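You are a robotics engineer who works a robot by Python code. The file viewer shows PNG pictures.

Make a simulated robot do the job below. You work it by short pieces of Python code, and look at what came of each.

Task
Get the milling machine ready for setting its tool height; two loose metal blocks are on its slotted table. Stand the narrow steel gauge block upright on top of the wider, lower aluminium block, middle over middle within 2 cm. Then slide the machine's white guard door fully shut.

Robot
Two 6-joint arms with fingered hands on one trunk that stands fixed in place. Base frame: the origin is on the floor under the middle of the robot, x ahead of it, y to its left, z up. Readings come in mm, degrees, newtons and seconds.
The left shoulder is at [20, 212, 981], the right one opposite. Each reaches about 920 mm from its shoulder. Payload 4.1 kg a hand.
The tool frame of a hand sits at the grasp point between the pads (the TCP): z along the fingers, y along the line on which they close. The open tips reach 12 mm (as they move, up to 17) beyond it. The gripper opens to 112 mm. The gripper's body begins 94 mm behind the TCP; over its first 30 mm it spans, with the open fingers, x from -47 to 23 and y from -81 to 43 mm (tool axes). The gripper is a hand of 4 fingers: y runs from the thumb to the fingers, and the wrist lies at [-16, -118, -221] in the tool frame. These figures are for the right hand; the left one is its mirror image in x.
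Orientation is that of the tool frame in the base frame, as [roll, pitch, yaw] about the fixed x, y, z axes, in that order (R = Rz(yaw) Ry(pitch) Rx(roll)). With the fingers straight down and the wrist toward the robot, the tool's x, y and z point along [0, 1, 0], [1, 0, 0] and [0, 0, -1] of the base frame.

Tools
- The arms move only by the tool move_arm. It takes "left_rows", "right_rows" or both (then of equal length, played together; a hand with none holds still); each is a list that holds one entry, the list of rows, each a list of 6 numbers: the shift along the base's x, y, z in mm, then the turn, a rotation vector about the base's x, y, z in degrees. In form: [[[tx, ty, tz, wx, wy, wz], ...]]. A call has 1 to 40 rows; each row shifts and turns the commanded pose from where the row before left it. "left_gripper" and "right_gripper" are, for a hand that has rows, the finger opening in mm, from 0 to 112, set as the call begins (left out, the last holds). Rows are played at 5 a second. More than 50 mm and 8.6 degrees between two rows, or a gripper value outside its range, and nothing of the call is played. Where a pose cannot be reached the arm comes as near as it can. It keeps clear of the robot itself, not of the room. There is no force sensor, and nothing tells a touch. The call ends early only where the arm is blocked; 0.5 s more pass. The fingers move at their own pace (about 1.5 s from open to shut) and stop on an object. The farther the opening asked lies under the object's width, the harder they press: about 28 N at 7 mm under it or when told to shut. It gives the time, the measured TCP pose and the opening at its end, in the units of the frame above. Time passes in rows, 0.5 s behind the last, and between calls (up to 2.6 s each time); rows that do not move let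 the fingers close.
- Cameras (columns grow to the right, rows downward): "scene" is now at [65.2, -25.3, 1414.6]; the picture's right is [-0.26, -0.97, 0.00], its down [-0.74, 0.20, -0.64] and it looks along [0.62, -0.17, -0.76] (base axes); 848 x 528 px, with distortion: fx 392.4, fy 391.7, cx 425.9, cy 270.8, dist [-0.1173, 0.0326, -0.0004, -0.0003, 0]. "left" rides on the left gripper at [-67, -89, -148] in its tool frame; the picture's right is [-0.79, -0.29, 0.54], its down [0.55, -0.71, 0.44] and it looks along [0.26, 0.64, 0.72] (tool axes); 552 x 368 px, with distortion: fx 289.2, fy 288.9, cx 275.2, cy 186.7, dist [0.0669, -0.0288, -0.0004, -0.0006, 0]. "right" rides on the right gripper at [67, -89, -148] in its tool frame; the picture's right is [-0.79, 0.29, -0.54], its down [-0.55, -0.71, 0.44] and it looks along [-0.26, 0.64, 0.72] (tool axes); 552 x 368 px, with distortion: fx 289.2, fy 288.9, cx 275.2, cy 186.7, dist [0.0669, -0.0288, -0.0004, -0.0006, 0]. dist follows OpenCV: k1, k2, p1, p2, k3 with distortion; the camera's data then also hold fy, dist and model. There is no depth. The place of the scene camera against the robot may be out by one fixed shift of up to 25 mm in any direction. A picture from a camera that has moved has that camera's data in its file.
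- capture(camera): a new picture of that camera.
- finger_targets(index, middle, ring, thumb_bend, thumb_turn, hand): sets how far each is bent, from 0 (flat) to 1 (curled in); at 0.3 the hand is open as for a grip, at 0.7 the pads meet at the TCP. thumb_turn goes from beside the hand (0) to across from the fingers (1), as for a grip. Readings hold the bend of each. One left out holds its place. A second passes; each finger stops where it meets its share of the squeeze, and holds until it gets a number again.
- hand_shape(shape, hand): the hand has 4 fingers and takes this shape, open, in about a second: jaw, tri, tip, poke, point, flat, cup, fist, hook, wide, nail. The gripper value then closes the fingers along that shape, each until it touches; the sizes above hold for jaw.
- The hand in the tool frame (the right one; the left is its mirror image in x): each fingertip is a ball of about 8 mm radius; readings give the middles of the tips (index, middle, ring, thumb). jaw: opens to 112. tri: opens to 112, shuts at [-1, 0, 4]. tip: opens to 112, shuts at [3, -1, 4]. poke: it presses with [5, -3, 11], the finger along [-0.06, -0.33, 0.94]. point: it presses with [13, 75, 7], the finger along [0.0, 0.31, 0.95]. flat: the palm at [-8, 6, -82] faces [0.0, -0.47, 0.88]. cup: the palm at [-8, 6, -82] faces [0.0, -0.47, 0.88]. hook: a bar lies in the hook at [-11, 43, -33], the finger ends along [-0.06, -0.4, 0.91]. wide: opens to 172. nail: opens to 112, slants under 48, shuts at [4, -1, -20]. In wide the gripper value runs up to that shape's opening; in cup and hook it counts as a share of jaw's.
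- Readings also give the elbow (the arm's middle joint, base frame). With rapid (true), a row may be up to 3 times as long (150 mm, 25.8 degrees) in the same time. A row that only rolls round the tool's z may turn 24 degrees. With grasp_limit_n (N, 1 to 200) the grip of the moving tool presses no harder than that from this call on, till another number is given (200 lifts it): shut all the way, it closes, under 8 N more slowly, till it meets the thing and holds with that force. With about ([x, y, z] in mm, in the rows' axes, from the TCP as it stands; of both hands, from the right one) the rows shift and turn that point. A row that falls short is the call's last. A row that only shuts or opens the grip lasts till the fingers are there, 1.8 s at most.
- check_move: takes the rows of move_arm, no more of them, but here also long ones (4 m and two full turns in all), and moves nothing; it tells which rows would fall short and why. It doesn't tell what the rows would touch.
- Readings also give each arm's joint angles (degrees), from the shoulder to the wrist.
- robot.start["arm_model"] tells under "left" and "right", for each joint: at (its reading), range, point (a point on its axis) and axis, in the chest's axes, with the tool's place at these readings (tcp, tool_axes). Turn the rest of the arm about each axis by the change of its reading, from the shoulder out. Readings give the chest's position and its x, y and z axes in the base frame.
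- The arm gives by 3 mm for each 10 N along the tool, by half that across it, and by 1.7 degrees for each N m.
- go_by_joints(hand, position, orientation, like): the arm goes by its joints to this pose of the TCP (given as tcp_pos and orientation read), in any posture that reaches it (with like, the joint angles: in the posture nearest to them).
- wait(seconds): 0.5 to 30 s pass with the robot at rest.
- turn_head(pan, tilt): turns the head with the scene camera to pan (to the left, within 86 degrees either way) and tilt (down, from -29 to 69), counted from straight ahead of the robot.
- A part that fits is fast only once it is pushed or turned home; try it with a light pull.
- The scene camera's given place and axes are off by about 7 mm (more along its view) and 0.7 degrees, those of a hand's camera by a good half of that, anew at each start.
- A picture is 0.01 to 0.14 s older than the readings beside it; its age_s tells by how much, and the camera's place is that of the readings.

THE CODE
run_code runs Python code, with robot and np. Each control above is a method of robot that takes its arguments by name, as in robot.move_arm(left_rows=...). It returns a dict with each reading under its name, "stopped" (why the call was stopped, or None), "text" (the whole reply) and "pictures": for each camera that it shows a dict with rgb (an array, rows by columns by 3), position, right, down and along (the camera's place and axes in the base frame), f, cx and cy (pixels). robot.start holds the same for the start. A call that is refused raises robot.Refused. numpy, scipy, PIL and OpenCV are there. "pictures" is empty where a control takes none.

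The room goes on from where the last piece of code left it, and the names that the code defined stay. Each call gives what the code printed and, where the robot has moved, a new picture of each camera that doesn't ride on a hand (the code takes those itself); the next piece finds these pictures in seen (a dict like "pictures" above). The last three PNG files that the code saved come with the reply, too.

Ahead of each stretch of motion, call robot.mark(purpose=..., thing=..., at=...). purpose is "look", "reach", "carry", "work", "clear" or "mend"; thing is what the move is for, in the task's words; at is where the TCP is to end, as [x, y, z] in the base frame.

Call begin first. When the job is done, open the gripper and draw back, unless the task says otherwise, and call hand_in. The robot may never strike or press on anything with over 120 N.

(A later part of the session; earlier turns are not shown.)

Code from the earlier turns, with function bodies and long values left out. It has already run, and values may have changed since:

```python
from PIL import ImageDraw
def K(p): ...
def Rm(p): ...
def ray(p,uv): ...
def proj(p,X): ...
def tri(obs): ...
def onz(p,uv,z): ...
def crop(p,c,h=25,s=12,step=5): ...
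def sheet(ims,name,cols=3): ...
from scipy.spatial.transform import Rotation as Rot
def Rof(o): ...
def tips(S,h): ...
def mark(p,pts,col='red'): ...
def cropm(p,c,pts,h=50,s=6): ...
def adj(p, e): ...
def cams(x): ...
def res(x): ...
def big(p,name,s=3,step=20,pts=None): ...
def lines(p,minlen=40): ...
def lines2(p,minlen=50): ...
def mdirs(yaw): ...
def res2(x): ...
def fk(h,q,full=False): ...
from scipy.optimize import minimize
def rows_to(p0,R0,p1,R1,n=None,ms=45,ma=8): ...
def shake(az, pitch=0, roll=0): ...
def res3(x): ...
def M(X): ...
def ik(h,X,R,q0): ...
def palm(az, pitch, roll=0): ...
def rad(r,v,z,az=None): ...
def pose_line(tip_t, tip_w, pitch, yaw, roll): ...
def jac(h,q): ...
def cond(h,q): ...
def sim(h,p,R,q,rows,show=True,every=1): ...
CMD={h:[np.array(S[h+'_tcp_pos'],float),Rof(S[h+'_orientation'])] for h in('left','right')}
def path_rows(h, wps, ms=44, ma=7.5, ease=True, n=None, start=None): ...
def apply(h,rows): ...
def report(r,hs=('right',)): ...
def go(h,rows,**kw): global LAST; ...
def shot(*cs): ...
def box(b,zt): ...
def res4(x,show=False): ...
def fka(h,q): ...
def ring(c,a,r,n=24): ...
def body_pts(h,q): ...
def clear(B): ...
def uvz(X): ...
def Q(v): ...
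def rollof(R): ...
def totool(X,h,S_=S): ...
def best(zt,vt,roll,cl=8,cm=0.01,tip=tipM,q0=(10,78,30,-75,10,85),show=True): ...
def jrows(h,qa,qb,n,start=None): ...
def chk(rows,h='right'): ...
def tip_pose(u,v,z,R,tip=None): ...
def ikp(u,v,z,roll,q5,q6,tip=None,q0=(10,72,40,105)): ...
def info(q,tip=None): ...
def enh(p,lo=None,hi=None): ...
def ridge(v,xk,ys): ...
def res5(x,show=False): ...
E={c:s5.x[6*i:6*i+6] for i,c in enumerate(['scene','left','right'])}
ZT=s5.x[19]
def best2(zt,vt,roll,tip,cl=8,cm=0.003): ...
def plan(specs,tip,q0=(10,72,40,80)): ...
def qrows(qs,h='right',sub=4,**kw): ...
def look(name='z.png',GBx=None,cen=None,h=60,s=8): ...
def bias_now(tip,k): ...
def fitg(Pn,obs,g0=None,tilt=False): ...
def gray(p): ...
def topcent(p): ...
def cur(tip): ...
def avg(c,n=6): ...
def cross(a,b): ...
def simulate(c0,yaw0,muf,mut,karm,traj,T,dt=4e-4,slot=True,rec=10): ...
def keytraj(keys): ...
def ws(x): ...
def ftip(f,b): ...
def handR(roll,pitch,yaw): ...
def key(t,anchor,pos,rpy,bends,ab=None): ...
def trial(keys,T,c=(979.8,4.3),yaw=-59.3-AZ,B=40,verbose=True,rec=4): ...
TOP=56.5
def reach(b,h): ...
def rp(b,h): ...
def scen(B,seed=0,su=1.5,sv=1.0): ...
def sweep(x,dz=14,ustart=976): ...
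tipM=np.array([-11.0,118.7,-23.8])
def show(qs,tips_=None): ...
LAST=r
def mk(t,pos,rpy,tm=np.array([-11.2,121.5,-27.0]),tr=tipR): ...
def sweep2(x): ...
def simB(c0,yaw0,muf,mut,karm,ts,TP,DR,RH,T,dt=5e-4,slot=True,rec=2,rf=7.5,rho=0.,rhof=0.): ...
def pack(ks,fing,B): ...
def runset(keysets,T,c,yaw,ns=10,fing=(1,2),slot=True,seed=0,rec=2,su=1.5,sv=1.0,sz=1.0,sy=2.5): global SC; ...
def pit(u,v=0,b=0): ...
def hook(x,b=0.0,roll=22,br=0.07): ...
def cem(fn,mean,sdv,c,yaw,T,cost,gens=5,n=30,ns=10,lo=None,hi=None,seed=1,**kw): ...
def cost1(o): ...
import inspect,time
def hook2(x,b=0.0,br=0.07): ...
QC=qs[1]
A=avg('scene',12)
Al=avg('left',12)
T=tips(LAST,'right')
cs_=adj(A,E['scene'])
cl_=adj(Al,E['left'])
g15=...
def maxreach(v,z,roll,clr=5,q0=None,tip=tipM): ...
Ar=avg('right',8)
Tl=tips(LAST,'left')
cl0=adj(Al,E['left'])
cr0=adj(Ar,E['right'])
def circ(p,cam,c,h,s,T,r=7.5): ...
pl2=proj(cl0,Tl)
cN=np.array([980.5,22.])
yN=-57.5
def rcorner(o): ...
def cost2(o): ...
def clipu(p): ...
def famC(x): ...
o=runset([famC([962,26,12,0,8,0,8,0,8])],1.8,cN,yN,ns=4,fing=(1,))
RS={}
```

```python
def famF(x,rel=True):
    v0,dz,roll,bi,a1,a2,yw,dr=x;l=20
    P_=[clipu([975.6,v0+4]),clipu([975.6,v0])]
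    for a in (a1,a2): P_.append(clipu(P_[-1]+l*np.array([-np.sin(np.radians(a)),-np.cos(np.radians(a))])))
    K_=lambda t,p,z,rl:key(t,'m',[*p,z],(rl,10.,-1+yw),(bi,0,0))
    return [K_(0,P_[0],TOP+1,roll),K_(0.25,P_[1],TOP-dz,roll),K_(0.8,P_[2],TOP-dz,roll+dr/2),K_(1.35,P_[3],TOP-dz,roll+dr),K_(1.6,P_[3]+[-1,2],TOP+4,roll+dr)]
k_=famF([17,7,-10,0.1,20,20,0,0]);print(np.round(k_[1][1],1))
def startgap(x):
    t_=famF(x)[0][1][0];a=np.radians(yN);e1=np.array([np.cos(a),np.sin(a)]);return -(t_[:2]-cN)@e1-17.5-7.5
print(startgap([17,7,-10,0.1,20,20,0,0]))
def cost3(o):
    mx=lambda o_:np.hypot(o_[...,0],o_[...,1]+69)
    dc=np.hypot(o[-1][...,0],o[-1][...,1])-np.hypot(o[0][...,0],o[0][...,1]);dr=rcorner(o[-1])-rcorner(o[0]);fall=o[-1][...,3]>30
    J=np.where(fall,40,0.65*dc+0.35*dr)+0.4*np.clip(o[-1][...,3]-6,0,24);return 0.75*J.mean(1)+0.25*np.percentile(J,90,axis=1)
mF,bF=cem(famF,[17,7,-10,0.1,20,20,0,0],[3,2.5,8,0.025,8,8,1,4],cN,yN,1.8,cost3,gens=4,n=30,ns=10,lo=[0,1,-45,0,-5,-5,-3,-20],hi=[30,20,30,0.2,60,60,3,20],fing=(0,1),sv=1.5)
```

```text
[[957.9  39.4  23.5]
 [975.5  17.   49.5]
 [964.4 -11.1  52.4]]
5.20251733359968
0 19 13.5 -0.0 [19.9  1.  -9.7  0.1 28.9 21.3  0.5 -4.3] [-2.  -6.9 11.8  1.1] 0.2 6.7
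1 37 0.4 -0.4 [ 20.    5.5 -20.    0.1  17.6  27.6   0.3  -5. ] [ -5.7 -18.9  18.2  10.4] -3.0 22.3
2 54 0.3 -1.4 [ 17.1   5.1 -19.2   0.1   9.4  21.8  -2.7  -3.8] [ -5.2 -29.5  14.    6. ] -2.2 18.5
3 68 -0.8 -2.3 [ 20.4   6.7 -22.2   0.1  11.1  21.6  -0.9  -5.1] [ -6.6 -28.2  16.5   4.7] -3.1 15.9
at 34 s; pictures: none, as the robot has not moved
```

```python
def famB(x):
    press,roll,a1,a2,a3,dr,yw=x;l=10
    k0=key(0,'m',[0,0,0],(roll,9.5,yw),(0,0,0.07));dz=k0[1][0][2]+press
    um=975.4+0.14*(9.5-dz)
    P_=[np.array([um,-12]),np.array([um,-9.])]
    for a in (a1,a2,a3): P_.append(P_[-1]+l*np.array([-np.sin(np.radians(a)),np.cos(np.radians(a))]))
    def K_(t,p,z,rl):
        k=key(t,'m',[*p,0],(rl,9.5,yw),(0,0,0.07));return key(t,'m',[*p,z-k[1][0][2]],(rl,9.5,yw),(0,0,0.07))
    return [K_(0,P_[0],TOP+0.5,roll),K_(0.25,P_[1],TOP-press,roll),K_(0.6,P_[2],TOP-press,roll+dr/3),K_(0.95,P_[3],TOP-press,roll+dr*2/3),K_(1.3,P_[4],TOP-press,roll+dr),K_(1.55,P_[4]+[0,-1],TOP+4,roll+dr)]
print(np.round(famB([5,22,25,30,30,0,0])[1][1],1))
mB,bB=cem(famB,[5,25,25,30,30,0,0],[3,10,10,10,10,6,0.5],cN,yN,1.75,cost3,gens=4,n=30,ns=12,lo=[0,5,0,0,0,-25,-1],hi=[20,60,60,60,60,25,1],fing=(0,1),sv=1.0)
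o=runset([famB(mB),famB(bB)],1.75,cN,yN,ns=50,fing=(0,1),seed=5,rec=7);D=o[-1]-o[0]
for i in range(2): print('du',np.percentile(D[i,:,0],[0,10,50,90,100]).round(1),'dyaw',np.percentile(D[i,:,2],[0,10,50,90,100]).round(1),'tilt',np.percentile(o[-1][i,:,3],[50,90,100]).round(1))
print(np.median(o[:,0],1).round(1))
```

```text
[[965.6  18.2  51.5]
 [974.6  -9.   41.6]
 [957.6 -26.2  15.4]]
0 18 35.9 -1.1 [ 1.2 30.9 16.6 24.9 26.5  3.2 -0.2] [-3.7 20.1 -7.5  5.9] 3.5 28.3
1 40 4.1 -2.7 [ 0.5 44.  16.1 28.8 32.6 -0.7 -0.1] [-3.4 16.9 -9.6  0.6] 2.3 2.5
2 65 -1.0 -2.9 [ 0.  37.9 16.5  5.5 42.6 -3.1 -0.5] [-3.2 21.7 -9.9  3. ] 0.0 13.9
3 90 -2.5 -3.5 [ 0.3 29.5 19.7 24.1 24.   0.2 -0.2] [ -4.8  23.5 -15.7   4.8] -2.8 29.5
du [-8.7 -6.1 -3.2  3.1  4.6] dyaw [-29.1 -25.1 -19.2   2.7   4.2] tilt [0.2 0.8 4.6]
du [-9.  -5.1 -2.8  3.8  5.2] dyaw [-29.8 -25.3 -19.9   0.8   3.6] tilt [ 0.3  1.5 37.2]
[[980.1  21.7 -57.9   0.    0.    0.    0.    0.    0.    1.3 -16.7]
 [980.1  21.9 -57.9   0.1  -0.   -0.5   0.3   0.    1.1  -0.6 -15.5]
 [979.8  26.8 -60.8   0.2  -0.   -1.5   0.3   0.    1.6  -1.  -16.1]
 [979.4  32.8 -63.7   0.2  -0.   -1.4   0.3   0.    1.5  -1.  -17.2]
 [978.7  38.4 -68.6   0.2  -0.   -1.3   0.2   0.    1.4  -0.9 -18.4]
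 [977.1  42.7 -74.8   0.2  -0.   -1.1   0.1   0.    1.3  -0.6 -20.2]
 [976.7  43.4 -76.2   0.2  -0.   -0.5  -0.2   0.    0.5  -0.4 -20.6]
 [976.7  43.4 -76.2   0.2  -0.   -0.3  -0.1   0.    0.4  -0.3 -20.6]]
at 34 s; pictures: none, as the robot has not moved
```

```python
qa=np.array(LAST['right_joint angles']);info(qa,tipM)
tipNow=np.array(LAST['right_fingertips'][1])
for z in (926,929):
  for clr in (12,9,6,3):
    q,u=maxreach(-10,z,18,clr,tip=tipNow);X_,R_=fk('right',q);q2,e1_,e2_=ik('right',X_,R_,[10,76,0,33,-95,5,95]);print(z,clr,round(u,1),end=' ');info(q,tipNow);print('       other',round(e1_,2),round(e2_,2),end=' ');info(q2,tipNow)
```

```text
tip [973.7  -8.2 926.1] [ 10.1  77.7   0.   30.9 -86.9   6.3  91.3] rpy [21.8 10.8 -2.1] wrist [671.   3. 984.] clr [ 3.6 15.7] c 0.005
926 12 974.3 tip [974.3 -10.  926. ] [  9.1  80.4   0.   24.  -62.8   7.1  62.8] rpy [18.   9.  -0.7] wrist [670.  -9. 977.] clr [12.  16.6] c -0.013
       other 0.0 0.0 tip [974.3 -10.  926. ] [  13.1   77.9    0.    30.5 -107.4    2.6  106.4] rpy [18.   9.  -0.7] wrist [670.  -9. 977.] clr [-7.7  8.2] c 0.014
926 9 974.7 tip [974.7 -10.  926. ] [  9.3  80.6   0.   24.  -65.4   6.8  65.4] rpy [18.   8.8 -0.8] wrist [670.  -9. 976.] clr [ 9.  13.9] c -0.013
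       other 0.0 0.0 tip [974.7 -10.  926. ] [  13.    78.3    0.    29.8 -106.3    2.7  105.4] rpy [18.   8.8 -0.8] wrist [670.  -9. 976.] clr [-8.8  6.1] c 0.013
926 6 975.2 tip [975.2 -10.  926. ] [  9.5  80.8   0.   24.  -67.7   6.3  67.6] rpy [18.   8.6 -0.8] wrist [671.  -9. 975.] clr [ 6.  11.3] c -0.012
       other 0.0 0.0 tip [975.2 -10.  926. ] [  13.    78.7    0.    29.1 -105.9    2.6  104.9] rpy [18.   8.6 -0.8] wrist [671.  -9. 975.] clr [-10.2   4.2] c 0.012
926 3 975.6 tip [975.6 -10.  926. ] [  9.9  80.9   0.   24.  -68.4   5.3  68. ] rpy [18.   8.1 -0.3] wrist [671. -11. 972.] clr [3.  8.7] c -0.012
       other 0.0 0.0 tip [975.6 -10.  926. ] [  13.5   79.3    0.    28.  -107.6    1.5  106.3] rpy [18.   8.1 -0.3] wrist [671. -11. 972.] clr [-12.9   4. ] c 0.012
929 12 974.7 tip [974.7 -10.  929. ] [  9.2  80.4   0.   24.  -64.5   6.9  64.5] rpy [18.   8.7 -0.8] wrist [670.  -9. 979.] clr [12.  16.6] c -0.013
       other 0.0 0.0 tip [974.7 -10.  929. ] [  13.    78.     0.    30.1 -106.7    2.7  105.7] rpy [18.   8.7 -0.8] wrist [670.  -9. 979.] clr [-6.4  8.4] c 0.014
929 9 975.2 tip [975.2 -10.  929. ] [  9.4  80.6   0.   24.  -67.1   6.5  67. ] rpy [18.   8.5 -0.8] wrist [671.  -9. 977.] clr [ 9.  13.9] c -0.012
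       other 0.0 0.0 tip [975.2 -10.  929. ] [  12.9   78.4    0.    29.4 -105.8    2.7  104.8] rpy [18.   8.5 -0.8] wrist [671.  -9. 977.] clr [-7.6  6.5] c 0.012
929 6 975.6 tip [975.6 -10.  929. ] [  9.7  80.7   0.   24.  -68.2   5.6  67.9] rpy [18.   8.1 -0.4] wrist [671. -11. 975.] clr [ 6.  11.3] c -0.012
       other 0.0 0.0 tip [975.6 -10.  929. ] [  13.3   78.9    0.    28.4 -107.1    1.9  105.9] rpy [18.   8.1 -0.4] wrist [671. -11. 975.] clr [-10.1   5.5] c 0.012
929 3 976.0 tip [976. -10. 929.] [ 10.   80.9   0.   24.  -70.1   5.1  69.7] rpy [18.   7.8 -0.3] wrist [671. -11. 974.] clr [3. 9.] c -0.011
       other 0.0 0.0 tip [976. -10. 929.] [  13.3   79.3    0.    27.7 -106.6    1.6  105.2] rpy [18.   7.8 -0.3] wrist [671. -11. 974.] clr [-11.5   4.5] c 0.011
at 34 s; pictures: none, as the robot has not moved
```

```python
def maxreach2(v,z,roll,clr,q0,tip=tipM):
    def Q_(w): return np.array([w[0],w[1],0,w[2],w[3],w[4],w[5]])
    def T_(w):
        x,R=fk('right',Q_(w));return uvz(x+R@tip),R
    cons=[{'type':'eq','fun':lambda w:np.r_[T_(w)[0][1:]-[v,z],rollof(T_(w)[1])[0]-roll]},{'type':'ineq','fun':lambda w:np.array(clear(body_pts('right',Q_(w))))-clr}]
    o=minimize(lambda w:-T_(w)[0][0],np.array(q0,float)[[0,1,3,4,5,6]],constraints=cons,method='SLSQP',bounds=[(-128,128),(-83,117),(3,146),(-162,162),(-113,113),(-170,170)],options={'maxiter':150})
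    return Q_(o.x),-o.fun,o.success
t0=time.time()
for q5_ in (-160,-120,-60,-30,0,40,90,140):
    for q4_ in (10,30):
        q7_=(-q5_+180)%360-180
        q,u,ok_=maxreach2(-10,926,18,6,[10,80,0,q4_,q5_,0,np.clip(q7_,-165,165)])
        print(q5_,q4_,ok_,round(u,1),end=' ');info(q,tipM)
print(time.time()-t0)
```

```text
-160 10 True 968.4 tip [968.4 -10.  926. ] [  17.4   80.4    0.    18.5 -159.    -9.3  156.2] rpy [18.   8.3  1.1] wrist [663. -16. 971.] clr [ 6.  38.4] c 0.014
-160 30 True 968.4 tip [968.4 -10.  926. ] [  17.4   80.4    0.    18.5 -159.    -9.3  156.2] rpy [18.   8.3  1.1] wrist [663. -16. 971.] clr [ 6.  38.4] c 0.014
-120 10 True 975.3 tip [975.3 -10.  926. ] [  9.4  80.7   0.   24.3 -66.7   6.5  66.7] rpy [18.   9.  -0.6] wrist [670.  -7. 974.] clr [ 6.  11.5] c -0.012
-120 30 True 975.3 tip [975.3 -10.  926. ] [  9.4  80.7   0.   24.3 -66.7   6.5  66.7] rpy [18.   9.  -0.6] wrist [670.  -7. 974.] clr [ 6.  11.5] c -0.012
-60 10 True 975.3 tip [975.3 -10.  926. ] [  9.4  80.7   0.   24.3 -66.7   6.5  66.6] rpy [18.   9.  -0.6] wrist [670.  -7. 974.] clr [ 6.  11.5] c -0.012
-60 30 True 975.3 tip [975.3 -10.  926. ] [  9.4  80.7   0.   24.3 -66.7   6.5  66.7] rpy [18.   9.  -0.6] wrist [670.  -7. 974.] clr [ 6.  11.5] c -0.012
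-30 10 True 975.3 tip [975.3 -10.  926. ] [  9.4  80.7   0.   24.3 -66.7   6.5  66.7] rpy [18.   9.  -0.6] wrist [670.  -7. 974.] clr [ 6.  11.5] c -0.012
-30 30 True 975.3 tip [975.3 -10.  926. ] [  9.4  80.7   0.   24.3 -66.7   6.5  66.6] rpy [18.   9.  -0.6] wrist [670.  -7. 974.] clr [ 6.  11.5] c -0.012
0 10 True 975.3 tip [975.3 -10.  926. ] [  9.4  80.7   0.   24.3 -66.7   6.5  66.7] rpy [18.   9.  -0.6] wrist [670.  -7. 974.] clr [ 6.  11.5] c -0.012
0 30 True 975.3 tip [975.3 -10.  926. ] [  9.4  80.7   0.   24.3 -66.7   6.5  66.7] rpy [18.   9.  -0.6] wrist [670.  -7. 974.] clr [ 6.  11.5] c -0.012
40 10 True 975.3 tip [975.3 -10.  926. ] [  9.4  80.7   0.   24.3 -66.7   6.5  66.6] rpy [18.   9.  -0.6] wrist [670.  -7. 974.] clr [ 6.  11.5] c -0.012
40 30 True 975.3 tip [975.3 -10.  926. ] [  9.4  80.7   0.   24.3 -66.7   6.5  66.7] rpy [18.   9.  -0.6] wrist [670.  -7. 974.] clr [ 6.  11.5] c -0.012
90 10 True 963.6 tip [963.6 -10.  926. ] [  15.6   83.4    0.    10.5  162.    -7.1 -162.9] rpy [18.   3.3 -5.1] wrist [657.  17. 944.] clr [22.5 27.8] c -0.018
90 30 True 975.3 tip [975.3 -10.  926. ] [  9.4  80.7   0.   24.3 -66.7   6.5  66.7] rpy [18.   9.  -0.6] wrist [670.  -7. 974.] clr [ 6.  11.5] c -0.012
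140 10 True 963.6 tip [963.6 -10.  926. ] [  15.6   83.4    0.    10.5  162.    -7.1 -162.9] rpy [18.   3.3 -5.1] wrist [657.  17. 944.] clr [22.5 27.9] c -0.018
140 30 True 963.6 tip [963.6 -10.  926. ] [  15.6   83.4    0.    10.5  162.    -7.1 -162.9] rpy [18.   3.3 -5.1] wrist [657.  17. 944.] clr [22.5 27.8] c -0.018
16.967557191848755
at 34 s; pictures: none, as the robot has not moved
```

```python
def maxreach3(v,z,roll,clr,q0,tip=tipM,cmin=0.002):
    def Q_(w): return np.array([w[0],w[1],0,w[2],w[3],w[4],w[5]])
    def T_(w):
        x,R=fk('right',Q_(w));return uvz(x+R@tip),R
    cons=[{'type':'eq','fun':lambda w:np.r_[T_(w)[0][1:]-[v,z],rollof(T_(w)[1])[0]-roll]},{'type':'ineq','fun':lambda w:np.r_[np.array(clear(body_pts('right',Q_(w))))-clr,1000*(cond('right',Q_(w))-cmin)]}]
    o=minimize(lambda w:-T_(w)[0][0],np.array(q0,float)[[0,1,3,4,5,6]],constraints=cons,method='SLSQP',options={'maxiter':150})
    return Q_(o.x),-o.fun,o.success
for z in (926,928):
    for clr in (6,3):
        q,u,ok_=maxreach3(-10,z,20,clr,qa,tipNow);print(z,clr,ok_,end=' ');info(q,tipNow);show([q])
print(uvz(CMD['right'][0]+CMD['right'][1]@tipNow),uvz(fk('right',QC)[0]+fk('right',QC)[1]@tipNow))
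xa,Ra=fk('right',qa);print(xa-np.array(LAST['right_tcp_pos']),np.degrees(Rot.from_matrix(Ra@Rof(LAST['right_orientation']).T).as_rotvec()))
```

```text
926 6 True tip [973.7 -10.  926. ] [  9.9  78.1   0.   29.6 -83.3   7.2  86. ] rpy [20.  10.5 -2.5] wrist [671.   0. 985.] clr [ 6. 17.] c 0.002
   ring [956.9 -30.4 904.5] index [966.7  15.2 938.1]
926 3 True tip [974.3 -10.  926. ] [ 10.2  78.5   0.   29.2 -84.9   6.6  87.4] rpy [20.  10.1 -2.3] wrist [671.  -1. 983.] clr [ 3.  14.1] c 0.002
   ring [957.7 -30.5 904.4] index [967.1  15.2 938.1]
928 6 True tip [974.1 -10.  928. ] [ 10.   78.2   0.   29.4 -84.    6.9  86.6] rpy [20.  10.2 -2.4] wrist [671.  -0. 985.] clr [ 6.  16.9] c 0.002
   ring [957.4 -30.5 906.4] index [967.   15.2 940.1]
928 3 True tip [974.7 -10.  928. ] [ 10.3  78.5   0.   29.  -85.6   6.3  88. ] rpy [20.   9.8 -2.2] wrist [671.  -1. 983.] clr [ 3. 14.] c 0.002
   ring [958.2 -30.5 906.3] index [967.4  15.2 940. ]
[972.67009485  -5.27382698 919.83837251] [972.67303062  -5.27434378 919.83853911]
[-0.39883239  0.37444857  0.75263816] [-0.01452471 -0.10877565  0.08031674]
at 34 s; pictures: none, as the robot has not moved
```

```python
q1_,_,_=maxreach3(-8.5,927.5,20,4,qa,tipNow);q2_,_,_=maxreach3(-6,927.5,20,4,qa,tipNow)
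info(q1_,tipNow);info(q2_,tipNow)
q3_=plan([(971.3,1.7,927.5,19,-87,7.0)],tipNow,q0=(10,76,32,90))[0]
rows=path_rows('right',[fk('right',q1_)],n=2,ease=False)+path_rows('right',[fk('right',q2_),fk('right',q3_)],n=3,ease=False,start=fk('right',q1_))
print(np.round(rows,1));print(chk(rows))
robot.mark(purpose='work',thing='steel gauge block: draw it within reach',at=[float(v) for v in fk('right',q3_)[0].round(0)])
r=go('right',rows);QC=q3_
print(uvz(tips(r,'right')).round(1))
P16=look(GBx=g15)
```

```text
tip [974.4  -8.5 927.5] [ 10.1  78.4   0.   29.1 -84.9   6.6  87.4] rpy [20.  10.  -2.2] wrist [671.   0. 984.] clr [ 4. 15.] c 0.002
tip [974.4  -6.  927.5] [ 10.   78.5   0.   29.2 -84.9   6.6  87.4] rpy [20.  10.  -2.1] wrist [671.   2. 984.] clr [ 4. 15.] c 0.002
0.0 tip [971.3   1.7 927.5] [  9.6  75.9   0.   33.6 -87.    7.   88.7] rpy [19.  11.6 -1.4] wrist [670.   6. 992.] clr [12.1 19.8] c 0.009
[[ 0.9 -3.   2.2 -1.1 -0.4  0. ]
 [ 0.9 -3.   2.2 -1.1 -0.4  0. ]
 [-0.6  3.5  0.4 -0.1  0.4  0.4]
 [-1.8  2.5  0.7 -0.2  0.7  0.3]
 [-1.8  2.5  0.7 -0.2  0.7  0.3]]
every row is in reach
right fingertips at the last pose, as now bent (base frame): [[969.0, -374.0, 940.0], [973.0, -402.0, 927.0], [952.0, -418.0, 907.0], [928.0, -333.0, 947.0]]
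t 35.5 stopped None
right [893.2, -341.3, 862.9] [152.8, -18.4, 72.1] err [1.  1.4 0.8] [ 0.   0.1 -0.2] gap 42.8 bend [0.0, 0.0, 0.08, 0.71, 0.0] q [9.8, 75.7, 0.0, 34.2, -90.8, 7.0, 92.5]
  tips tool [[17.1, 106.6, -29.0], [-11.2, 119.2, -23.6], [-38.3, 98.0, -16.9], [44.6, 62.2, -52.6]] 
  tips base [[968.6, -373.3, 939.0], [973.2, -403.4, 931.0], [951.8, -418.3, 907.6], [928.7, -333.2, 948.3]]
[[962.5  28.8 939. ]
 [973.    0.3 931. ]
 [954.9 -18.5 907.6]
 [915.5  60.3 948.3]]
at 35 s; pictures: scene, z.png, r.png
```

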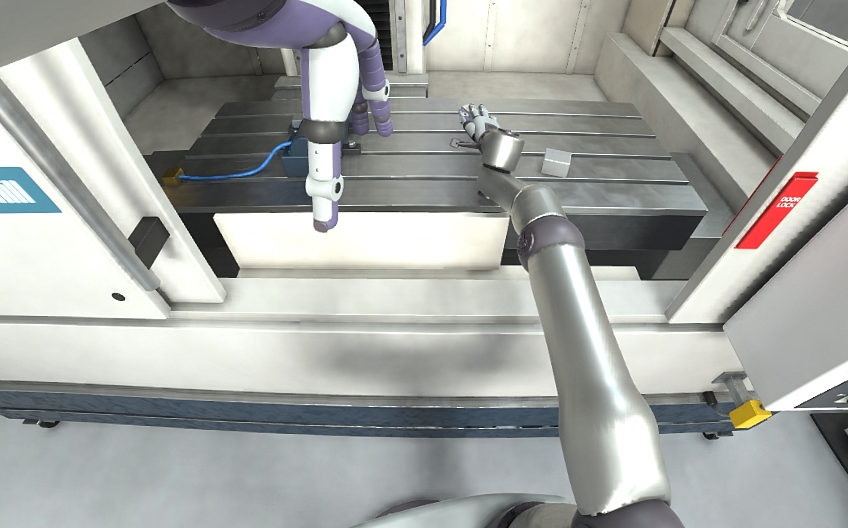

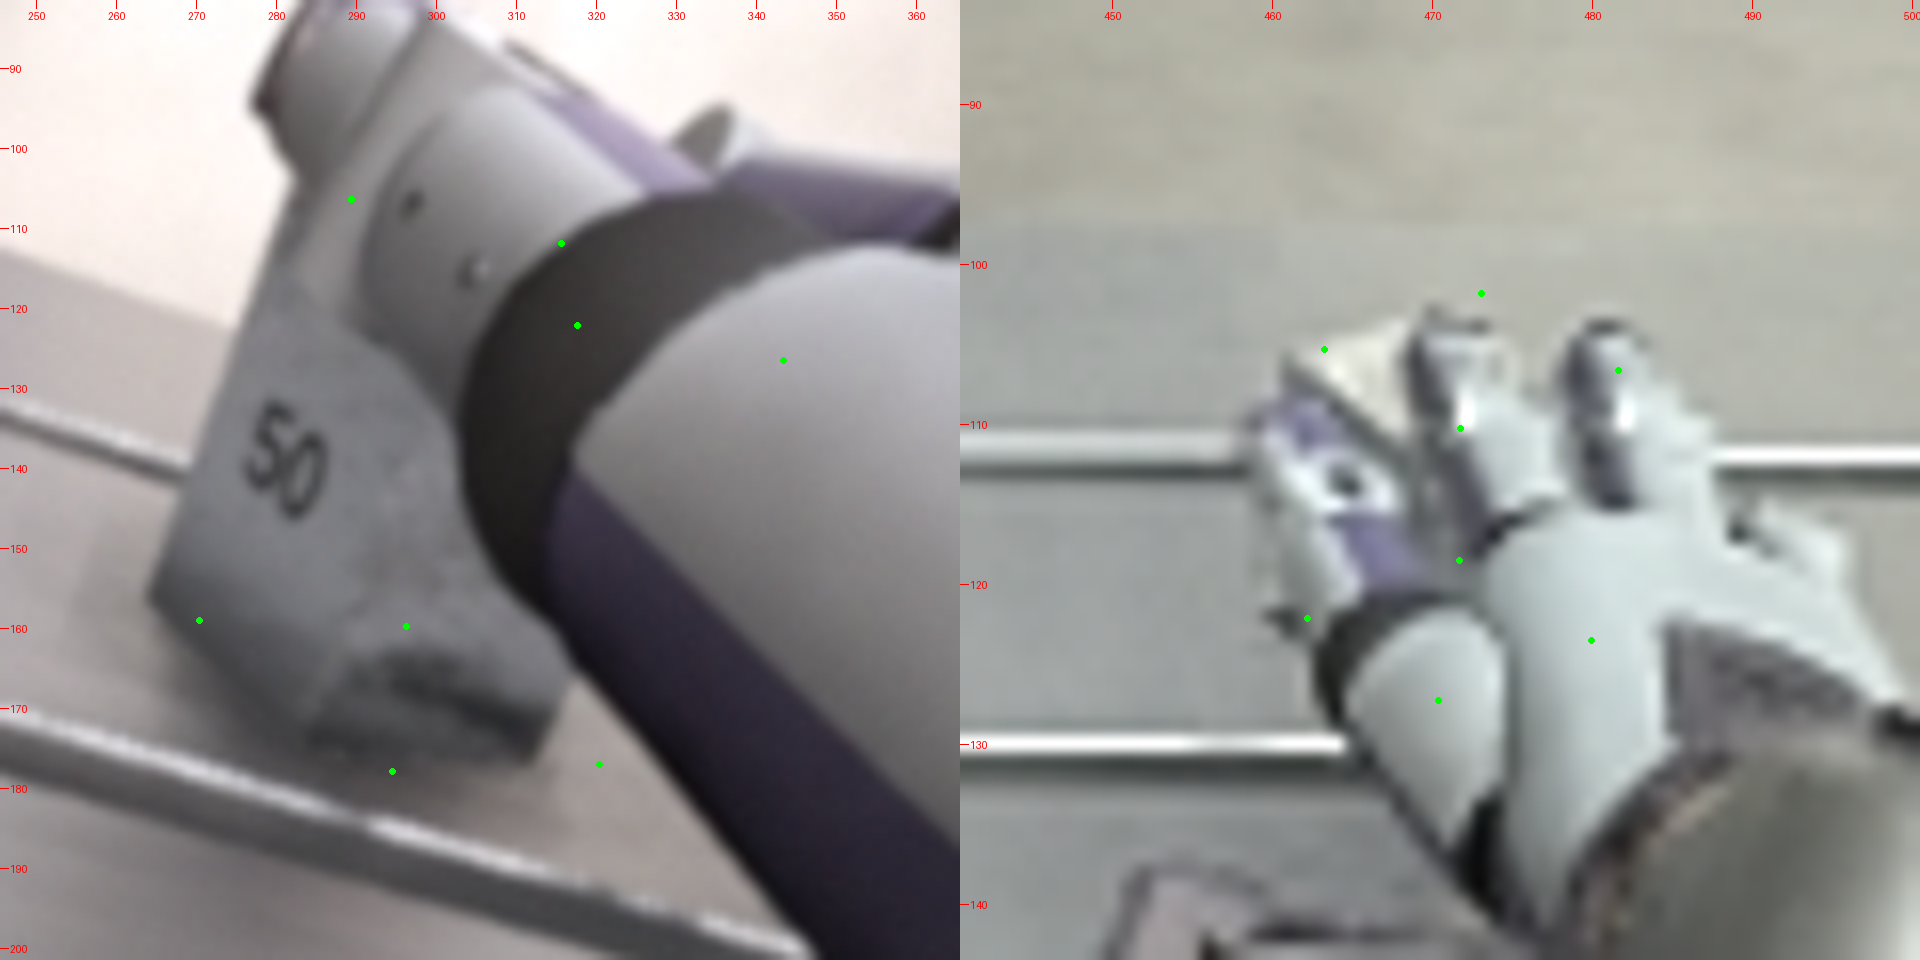

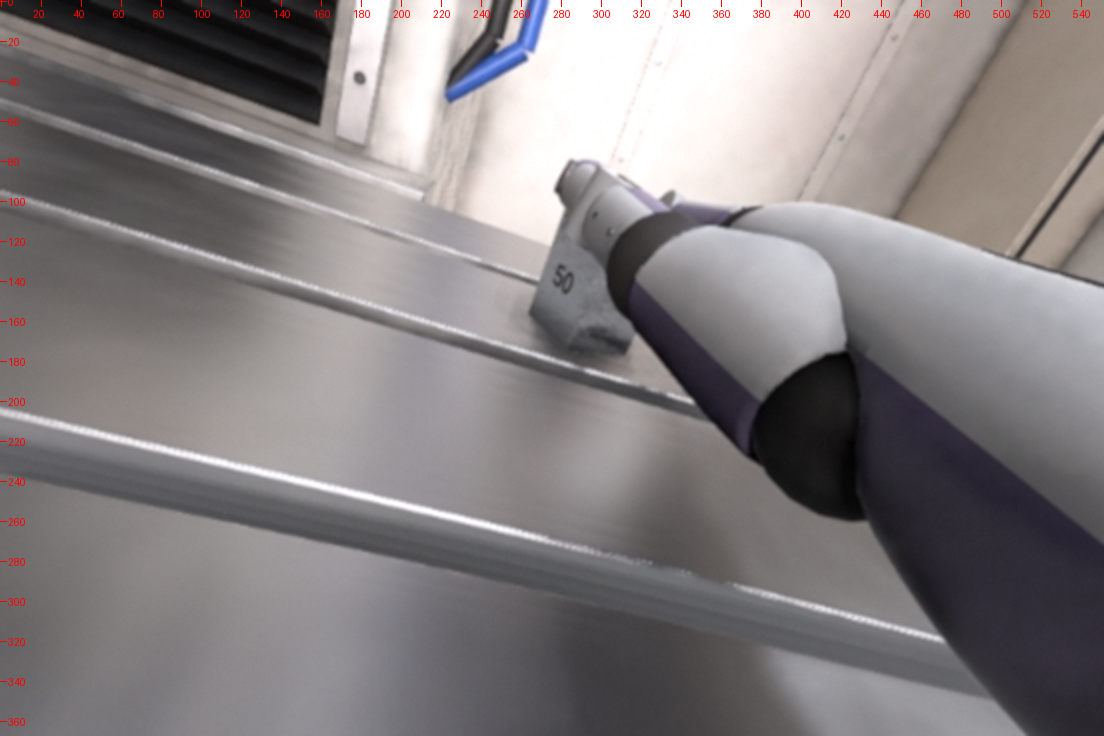

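```python
g16=fitg(P16,{'right':{'tl':(282,102.8),'bl':(263.8,156.2),'bn':(282.5,175.8),'br':(312,176.8)},'scene':{'tl':(460.7,105.9)}},g15)
_=fitg(P16,{'right':{'tl':(282,102.8),'bl':(263.8,156.2),'bn':(282.5,175.8),'br':(312,176.8)},'scene':{'tl':(460.7,105.9)}},g15,tilt=True)
```

```text
fit [ 983.9 -378.4  -76. ] uv [978.5  26.9] mach [1049.  -104.3] res [-0.4  0.7 -0.7  0.2  0.  -0.7  1.   0.2 -0.1 -0.7]
    {'tn': [955.4, 35.3, 932.2], 'tl': [986.6, 50.1, 932.2], 'tr': [970.4, 3.7, 932.2], 'tf': [1001.6, 18.5, 932.2]}
fit [ 983.3 -378.2  -75.     0.1   -0.3   -2.5] uv [977.9  26.9] mach [1048.4 -104.3] res [ 0.   0.5 -0.7 -0.5 -0.1  0.   0.7  0.1  0.  -0.6]
    {'tn': [953.6, 34.9, 931.4], 'tl': [984.5, 50.2, 932.8], 'tr': [969.1, 3.5, 931.9], 'tf': [1000.0, 18.8, 933.4], 'bn': [955.8, 35.0, 881.7], 'bl': [986.7, 50.3, 883.1], 'br': [971.3, 3.7, 882.3], 'bf': [1002.2, 19.0, 883.7]}
at 35 s; pictures: none, as the robot has not moved
```

```python
c16=np.array([979.,28.5]);y16=-64.6
a=np.radians(y16);Rc_=c16+[17.5*np.cos(a)+17.25*np.sin(a),17.5*np.sin(a)-17.25*np.cos(a)];print(Rc_)
def famH(x):
    dz1,dz2,a1,a2,a3=x;l=10;P_=[Rc_+[2,-7.2]]
    for a in (a1,a2,a3): P_.append(clipu(P_[-1]+l*np.array([-np.sin(np.radians(a)),np.cos(np.radians(a))])))
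    K_=lambda t,p,z:key(t,'m',[*p,z],(19,pit(*p,0),-1.5),(0,0,0.07))
    return [K_(0,P_[0],TOP-4.5),K_(0.35,P_[1],TOP-dz1),K_(0.7,P_[2],TOP-dz2),K_(1.05,P_[3],TOP-dz2)]
def cost4(o):
    dc=np.hypot(o[-1][...,0],o[-1][...,1])-np.hypot(o[0][...,0],o[0][...,1]);fall=o[-1][...,3]>30
    J=np.where(fall,20,dc)+0.3*np.clip(o[-1][...,3]-6,0,24);return 0.75*J.mean(1)+0.25*np.percentile(J,90,axis=1)
cands=[[dz,dz,a,a,a] for dz in (4.5,6,8,10) for a in (30,40,50,60)]
o=runset([famH(x) for x in cands],1.2,c16,y16,ns=30,seed=3,rec=6,su=1.2,sv=0.5,sz=0.7,sy=1.5,fing=(0,1))
D=o[-1]-o[0]
for i,x in enumerate(cands):
    print(x,'du',np.percentile(D[i,:,0],[10,50,90]).round(1),'dv',np.median(D[i,:,1]).round(1),'dyaw',np.median(D[i,:,2]).round(1),'tilt',np.percentile(o[-1][i,:,3],[50,90,100]).round(1))
```

```text
[970.92383103   5.29250132]
[4.5, 4.5, 30, 30, 30] du [-8.9 -6.4 -5.1] dv 18.4 dyaw -21.9 tilt [ 0.2 34.9 43.3]
[4.5, 4.5, 40, 40, 40] du [-10.1  -8.4  -0. ] dv 13.9 dyaw -21.3 tilt [ 0.2 17.  19.1]
[4.5, 4.5, 50, 50, 50] du [-12.5  -0.5  -0. ] dv 1.3 dyaw -1.9 tilt [0.2 0.4 6.2]
[4.5, 4.5, 60, 60, 60] du [-7.8 -0.  -0. ] dv 0.0 dyaw -0.0 tilt [0.1 0.3 1.5]
[6, 6, 30, 30, 30] du [-8.1 -6.3 -4.7] dv 18.7 dyaw -23.0 tilt [ 0.2  0.9 40.9]
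[6, 6, 40, 40, 40] du [-10.6  -9.   -0.4] dv 14.9 dyaw -24.3 tilt [ 0.2  0.7 17.5]
[6, 6, 50, 50, 50] du [-11.8  -5.1  -0. ] dv 7.4 dyaw -11.6 tilt [0.2 0.7 5.7]
[6, 6, 60, 60, 60] du [-7.6 -0.1 -0. ] dv 0.2 dyaw -0.2 tilt [0.2 0.4 1.9]
[8, 8, 30, 30, 30] du [-7.1 -5.9 -3.8] dv 18.6 dyaw -21.8 tilt [ 0.2  2.3 37.7]
[8, 8, 40, 40, 40] du [-9.3 -7.7 -0.3] dv 14.8 dyaw -22.6 tilt [ 0.2  1.2 15.8]
[8, 8, 50, 50, 50] du [-9.6 -3.6 -0. ] dv 7.2 dyaw -9.8 tilt [0.3 0.9 6. ]
[8, 8, 60, 60, 60] du [-4.6 -0.1 -0. ] dv 0.5 dyaw -0.5 tilt [0.2 0.4 2. ]
[10, 10, 30, 30, 30] du [-6.5 -5.6 -1. ] dv 18.9 dyaw -23.2 tilt [ 0.3 25.  33.1]
[10, 10, 40, 40, 40] du [-8.6 -7.2  0.2] dv 14.8 dyaw -21.0 tilt [ 0.3  5.8 14.9]
[10, 10, 50, 50, 50] du [-8.9 -1.6 -0.1] dv 4.2 dyaw -4.1 tilt [0.4 2.8 6. ]
[10, 10, 60, 60, 60] du [-3.7 -0.1 -0. ] dv 0.8 dyaw -0.9 tilt [0.3 0.5 1.8]
at 35 s; pictures: none, as the robot has not moved
```

```python
qs=plan([(962.7,12.7,926.3,18,-90,8.5)],tipNow,q0=(10,74,38,92))
rows=qrows(qs,n=4,ease=False);print(np.round(rows,1))
robot.mark(purpose='work',thing='steel gauge block: draw it within reach',at=[float(v) for v in fk('right',qs[-1])[0].round(0)])
r=go('right',rows);QC=qs[-1]
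print(uvz(tips(r,'right')).round(1))
P17=look(GBx=g16)
```

```text
0.0 tip [962.7  12.7 926.3] [  8.7  71.9   0.   40.9 -90.    8.5  91.4] rpy [18.  14.4 -1. ] wrist [ 665.   15. 1006.] clr [25.9 24.6] c 0.021
[[-2.2  2.8  0.6 -0.1  0.7  0.1]
 [-2.4  2.8  0.7 -0.1  0.7  0.2]
 [-2.7  2.8  0.7 -0.1  0.7  0.2]
 [-2.9  2.9  0.7 -0.1  0.7  0.2]]
t 36.8 stopped None
right [882.3, -330.0, 865.7] [155.4, -16.9, 72.5] err [0.2 1.5 0.9] [-0.3 -0.1  0.4] gap 42.8 bend [0.0, 0.0, 0.08, 0.71, 0.0] q [8.8, 71.6, 0.0, 41.3, -91.9, 8.3, 92.9]
  tips tool [[17.1, 106.6, -29.0], [-10.5, 120.8, -27.0], [-38.3, 98.0, -16.9], [44.6, 62.2, -52.6]] 
  tips base [[962.0, -359.5, 938.4], [966.8, -390.0, 934.3], [944.6, -405.2, 908.3], [921.7, -320.2, 949.2]]
[[953.3  41.1 938.4]
 [964.   12.1 934.3]
 [945.3  -7.1 908.3]
 [906.1  71.7 949.2]]
at 37 s; pictures: scene, z.png, r.png
```

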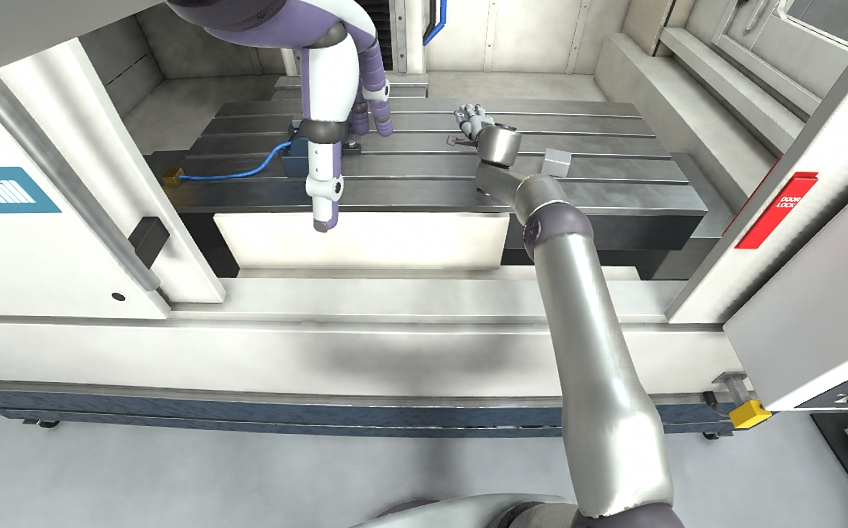

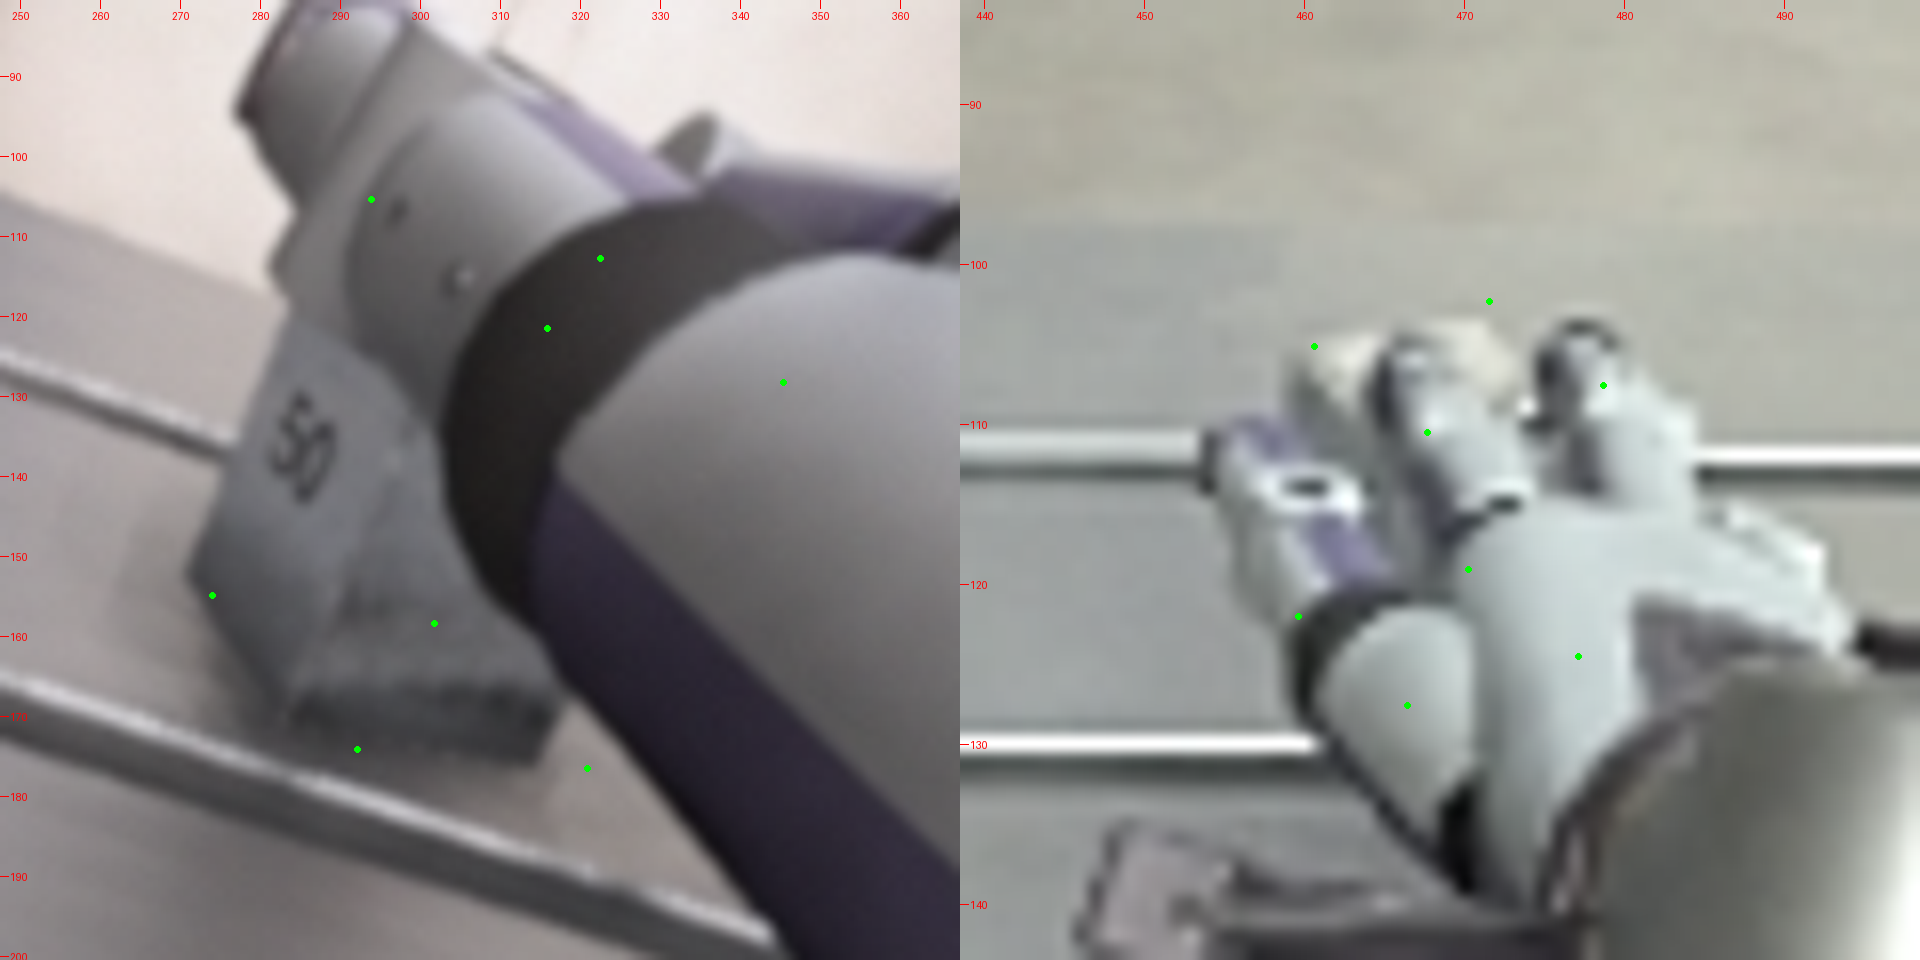

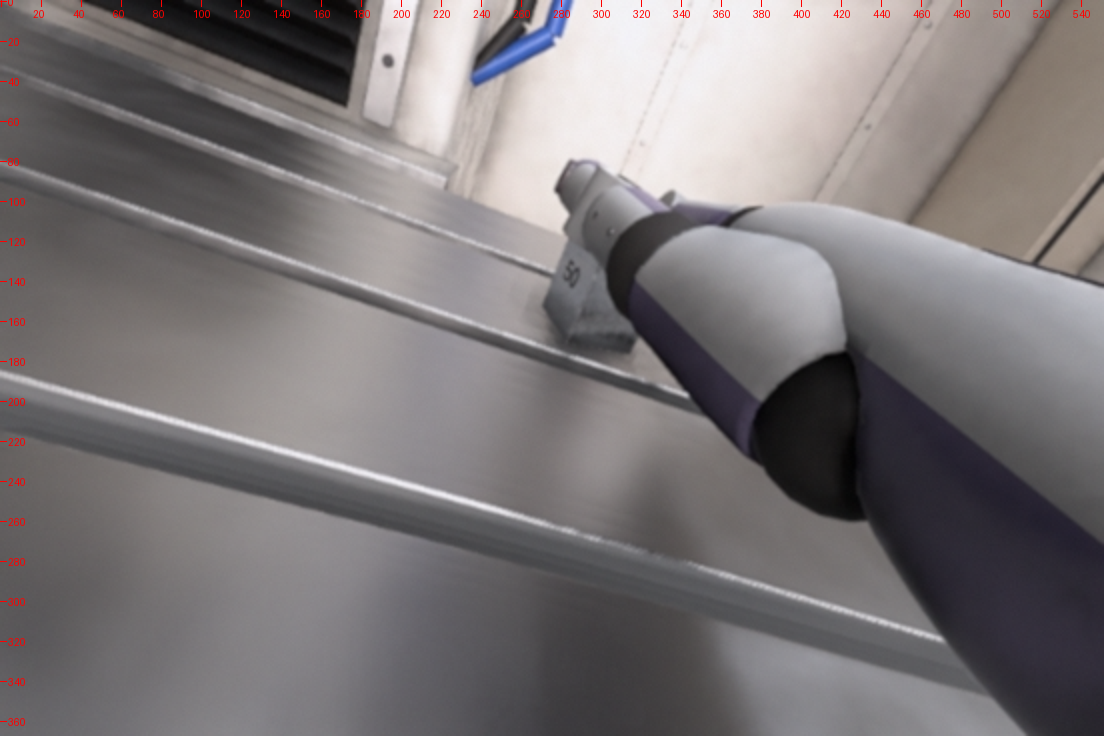

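```python
ob={'right':{'bl':(270.6,152.3),'bn':(283,172),'br':(314,176.5)},'scene':{'tl':(459.2,104.8),'tf':(471,103.6)}}
g17=fitg(P17,ob,g16);_=fitg(P17,ob,g16,tilt=True)
A=avg('scene',10);Al=avg('left',10);Ar=avg('right',6)
T=tips(LAST,'right');Bp=np.array(list(box(g17,ZT).values()));pts_=np.vstack([Bp[1::2],T[:3]]);cr0=adj(Ar,E['right'])
sheet([cropm(A,proj(cs_,Bp).mean(0),proj(cs_,pts_),20,24),cropm(Al,proj(cl_,Bp).mean(0),proj(cl_,pts_),20,24),cropm(Ar,(298,150),proj(cr0,Bp),40,12)],'z.png',2)
```

```text
fit [ 983.6 -372.6  -84.6] uv [977.   32.5] mach [1047.1  -98.8] res [-0.7  0.6 -0.3 -0.8  1.2  0.3 -0.2  0.1 -0.1 -0.7]
    {'tn': [955.5, 44.3, 932.2], 'tl': [988.5, 54.3, 932.2], 'tr': [965.6, 10.8, 932.2], 'tf': [998.6, 20.7, 932.2]}
fit [ 988.4 -375.4  -83.2   -2.5   -0.2   -3. ] uv [982.4  30.7] mach [1052.6 -100.3] res [-0.3  0.1 -0.2  0.   0.2  0.1  0.3  0.1  0.2 -1. ]
    {'tn': [959.3, 41.8, 928.7], 'tl': [992.0, 52.5, 930.5], 'tr': [970.1, 8.5, 929.0], 'tf': [1002.9, 19.3, 930.8], 'bn': [961.8, 42.1, 879.1], 'bl': [994.6, 52.9, 880.8], 'br': [972.7, 8.9, 879.4], 'bf': [1005.5, 19.6, 881.2]}
at 37 s; pictures: z.png
```

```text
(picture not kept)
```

```python
c17=np.array([977.7,34.8]);y17=-73.0
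def famB2(x,c=None,y=None,l=12):
    c=c17 if c is None else c;y=y17 if y is None else y
    press,roll,a1,a2,a3,dr=x;a=np.radians(y);e1=np.array([np.cos(a),np.sin(a)]);e2=np.array([-e1[1],e1[0]])
    k0=key(0,'m',[0,0,0],(roll,10.5,-1.5),(0,0,0.07));dz=k0[1][0][2]+press
    um=974.8+0.2*(8-dz);s=(um-(c+e1*26.5)[0])/e2[0];p0=c+e1*26.5+s*e2
    P_=[p0+[0,-2],p0]
    for a in (a1,a2,a3): P_.append(clipu(P_[-1]+l*np.array([-np.sin(np.radians(a)),np.cos(np.radians(a))])))
    def K_(t,p,z,rl):
        k=key(t,'m',[*p,0],(rl,10.5,-1.5),(0,0,0.07));return key(t,'m',[*p,z-k[1][0][2]],(rl,10.5,-1.5),(0,0,0.07))
    return [K_(0,P_[0],TOP+max(0.5,-press),roll),K_(0.2,P_[1],TOP-press,roll),K_(0.55,P_[2],TOP-press,roll+dr/3),K_(0.9,P_[3],TOP-press,roll+dr*2/3),K_(1.25,P_[4],TOP-press,roll+dr),K_(1.45,P_[4]+[0.5,-2],TOP+4,roll+dr)]
cands=[[p,rl,a,a,a,0] for p,rl in ((-2,25),(-2,40),(1.5,20),(1.5,35),(4,20),(4,35),(8,30)) for a in (25,35,45)]
o=runset([famB2(x) for x in cands],1.6,c17,y17,ns=24,seed=3,rec=8,su=1.5,sv=0.7,sz=0.7,sy=1.5,fing=(0,1))
D=o[-1]-o[0]
for i,x in enumerate(cands):
    print(x,'du',np.percentile(D[i,:,0],[10,50,90]).round(1),'dv',np.median(D[i,:,1]).round(1),'dyaw',np.median(D[i,:,2]).round(1),'tilt',np.percentile(o[-1][i,:,3],[50,75,90,100]).round(1))
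```

```text
[-2, 25, 25, 25, 25, 0] du [-6.5 -4.9 -3.5] dv 23.2 dyaw -30.3 tilt [ 0.6 24.8 45.6 47.8]
[-2, 25, 35, 35, 35, 0] du [-10.3  -8.5  -5.8] dv 20.8 dyaw -33.7 tilt [  0.3  15.9  44.1 180. ]
[-2, 25, 45, 45, 45, 0] du [-13.  -11.2  -1.7] dv 16.4 dyaw -34.9 tilt [ 0.3  0.7 12.8 23.5]
[-2, 40, 25, 25, 25, 0] du [-6.2 -5.  -3.7] dv 24.0 dyaw -32.0 tilt [ 0.3  0.4  1.  38.1]
[-2, 40, 35, 35, 35, 0] du [-10.4  -9.1  -6.4] dv 20.3 dyaw -34.9 tilt [0.2 0.4 0.5 1.1]
[-2, 40, 45, 45, 45, 0] du [-13.1 -11.   -7.4] dv 15.8 dyaw -34.1 tilt [0.2 0.3 0.4 0.5]
[1.5, 20, 25, 25, 25, 0] du [-8.6 -6.2 -5.3] dv 24.2 dyaw -18.8 tilt [ 2.  44.1 45.9 49. ]
[1.5, 20, 35, 35, 35, 0] du [-12.4  -8.4  -6.1] dv 21.7 dyaw -24.2 tilt [  0.9  44.9  46.6 180. ]
[1.5, 20, 45, 45, 45, 0] du [-14.  -11.1   0.6] dv 16.2 dyaw -28.2 tilt [  0.7  20.8  51.9 179.7]
[1.5, 35, 25, 25, 25, 0] du [-8.9 -7.4 -4.8] dv 24.3 dyaw -22.3 tilt [ 0.5  1.  44.8 46.7]
[1.5, 35, 35, 35, 35, 0] du [-12.6 -10.   -6.7] dv 21.1 dyaw -27.9 tilt [  0.5   1.   35.3 113.2]
[1.5, 35, 45, 45, 45, 0] du [-14.7 -11.8  -0.3] dv 16.0 dyaw -29.3 tilt [ 0.5  0.9 11.8 30.5]
[4, 20, 25, 25, 25, 0] du [-12.9  -7.3  -6. ] dv 22.4 dyaw 0.3 tilt [43.6 45.3 46.8 48.6]
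[4, 20, 35, 35, 35, 0] du [-14.3  -8.2  -5.3] dv 23.5 dyaw 0.5 tilt [ 45.   49.7 150.8 180. ]
[4, 20, 45, 45, 45, 0] du [-16.5 -13.7  -3.6] dv 18.5 dyaw -13.3 tilt [  7.3  75.6  96.9 179.8]
[4, 35, 25, 25, 25, 0] du [-13.5  -9.2  -6.9] dv 25.7 dyaw -7.6 tilt [ 1.1 43.  45.2 46.3]
[4, 35, 35, 35, 35, 0] du [-16.2 -10.5  -6.7] dv 21.7 dyaw -16.0 tilt [ 1.5 11.4 43.5 45.7]
[4, 35, 45, 45, 45, 0] du [-17.  -12.1   0.7] dv 16.1 dyaw -19.3 tilt [ 1.8  9.5 32.7 43.2]
[8, 30, 25, 25, 25, 0] du [-14.  -8.  -6.] dv 25.0 dyaw -0.4 tilt [ 9.2 45.2 46.7 51.4]
[8, 30, 35, 35, 35, 0] du [-18.  -11.2   2.5] dv 23.1 dyaw -1.8 tilt [ 15.2  44.7 142.5 179.9]
[8, 30, 45, 45, 45, 0] du [-14.9  -6.4   2.9] dv 16.7 dyaw -3.9 tilt [16.5 37.1 45.  76.8]
at 37 s; pictures: none, as the robot has not moved
```

```python
def qsim(c,y,path,mu=0.35,c2=625.,rf=6.5,ds=0.25):
    c=np.array(c,float);y=np.radians(y);H=np.array([17.5,17.25]);out=[]
    for pa,pb in zip(path[:-1],path[1:]):
        pa=np.array(pa,float);pb=np.array(pb,float);n=max(1,int(np.linalg.norm(pb-pa)/ds));vp=(pb-pa)/n
        for i in range(n):
            p=pa+vp*(i+1);R=np.array([[np.cos(y),-np.sin(y)],[np.sin(y),np.cos(y)]]);l=(p-c)@R;cl=np.clip(l,-H,H);d=cl-l;dd=np.hypot(*d)
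            if dd>=rf or dd<1e-6: continue
            nn=R@d/dd;tt=np.array([-nn[1],nn[0]]);r=R@cl;w=np.array([-r[1],r[0]]);A=np.eye(2)+np.outer(w,w)/c2
            want=nn*(rf-dd)+tt*(vp@tt);F=np.linalg.solve(A,want)
            if F@nn<=0 or abs(F@tt)>mu*(F@nn):
                f=nn+np.sign(F@tt)*mu*tt;F=f*(rf-dd)/(nn@A@f)
            c+=F;y+=(w@F)/c2
        out.append([*c,np.degrees(y)])
    return np.array(out)
def stroke(c,y,side,angs,ls,Rm=973.,gap=2):
    best_=None
    for k in range(4):
        a=np.radians(y+90*k);e1=np.array([np.cos(a),np.sin(a)])
        if e1[1]*side>0 and e1[0]>-0.2 and (best_ is None or e1[0]<best_[0]): best_=e1
    e1=best_;e2=np.array([-e1[1],e1[0]]);e2*=np.sign(e2[0]);b=np.array(c)+e1*(24+gap)
    ss=np.linspace(-25,12,149);s=ss[np.argmin(np.abs(np.linalg.norm(b+ss[:,None]*e2,axis=1)-Rm))];P_=[b+s*e2]
    for a,l in zip(angs,ls):
        p=P_[-1]+l*np.array([-np.sin(np.radians(a)),-side*np.cos(np.radians(a))]);P_.append(p*min(1,Rm/np.hypot(*p)))
    return P_,s
for mu_ in (0.28,0.37,0.5):
  for angs,ls in (([45,38,28],[12,12,12]),([45,35,25,12],[12,12,12,10]),([40,30,20,10,5],[12,12,12,10,10]),([35,35,35],[12,12,12])):
    P_,s=stroke(c17,y17,-1,angs,ls);o=qsim(c17,y17,P_,mu_);e=o[-1]
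    P2,s2=stroke(e[:2],e[2],1,[50,42,34,26],[12]*4);o2=qsim(e[:2],e[2],P2,mu_)
    print(mu_,angs,'s',round(s,1),e.round(1),round(np.hypot(*e[:2]),1),'| s',round(s2,1),o2[-1].round(1))
```

```text
0.28 [45, 38, 28] s -13.0 [ 972.2   53.7 -106.1] 973.7 | s -10.2 [967.1  30.1 -65.4]
0.28 [45, 35, 25, 12] s -13.0 [ 972.8   60.7 -116.6] 974.7 | s -17.8 [ 970.9   52.4 -104.9]
0.28 [40, 30, 20, 10, 5] s -13.0 [ 974.9   70.3 -125.3] 977.4 | s -25.0 [ 974.9   70.3 -125.3]
0.28 [35, 35, 35] s -13.0 [ 972.4   55.1 -104.7] 974.0 | s -10.0 [968.   32.4 -65.5]
0.37 [45, 38, 28] s -13.0 [ 970.9   53.8 -107.1] 972.4 | s -9.5 [963.   28.1 -65.1]
0.37 [45, 35, 25, 12] s -13.0 [ 971.3   61.2 -117.6] 973.3 | s -16.8 [962.   37.5 -69.6]
0.37 [40, 30, 20, 10, 5] s -13.0 [ 973.7   71.  -126.2] 976.3 | s -25.0 [ 973.7   71.  -126.2]
0.37 [35, 35, 35] s -13.0 [ 971.6   55.2 -105.6] 973.1 | s -9.5 [964.5  30.6 -63.9]
0.5 [45, 38, 28] s -13.0 [ 969.6   53.9 -108.3] 971.1 | s -8.5 [958.   25.5 -65.4]
0.5 [45, 35, 25, 12] s -13.0 [ 970.1   61.7 -118.6] 972.0 | s -15.8 [958.9  36.2 -69.9]
0.5 [40, 30, 20, 10, 5] s -13.0 [ 973.1   71.3 -126.8] 975.7 | s -25.0 [ 973.1   71.3 -126.8]
0.5 [35, 35, 35] s -13.0 [ 970.6   55.2 -106.6] 972.1 | s -9.0 [960.3  28.6 -63.3]
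at 37 s; pictures: none, as the robot has not moved
```

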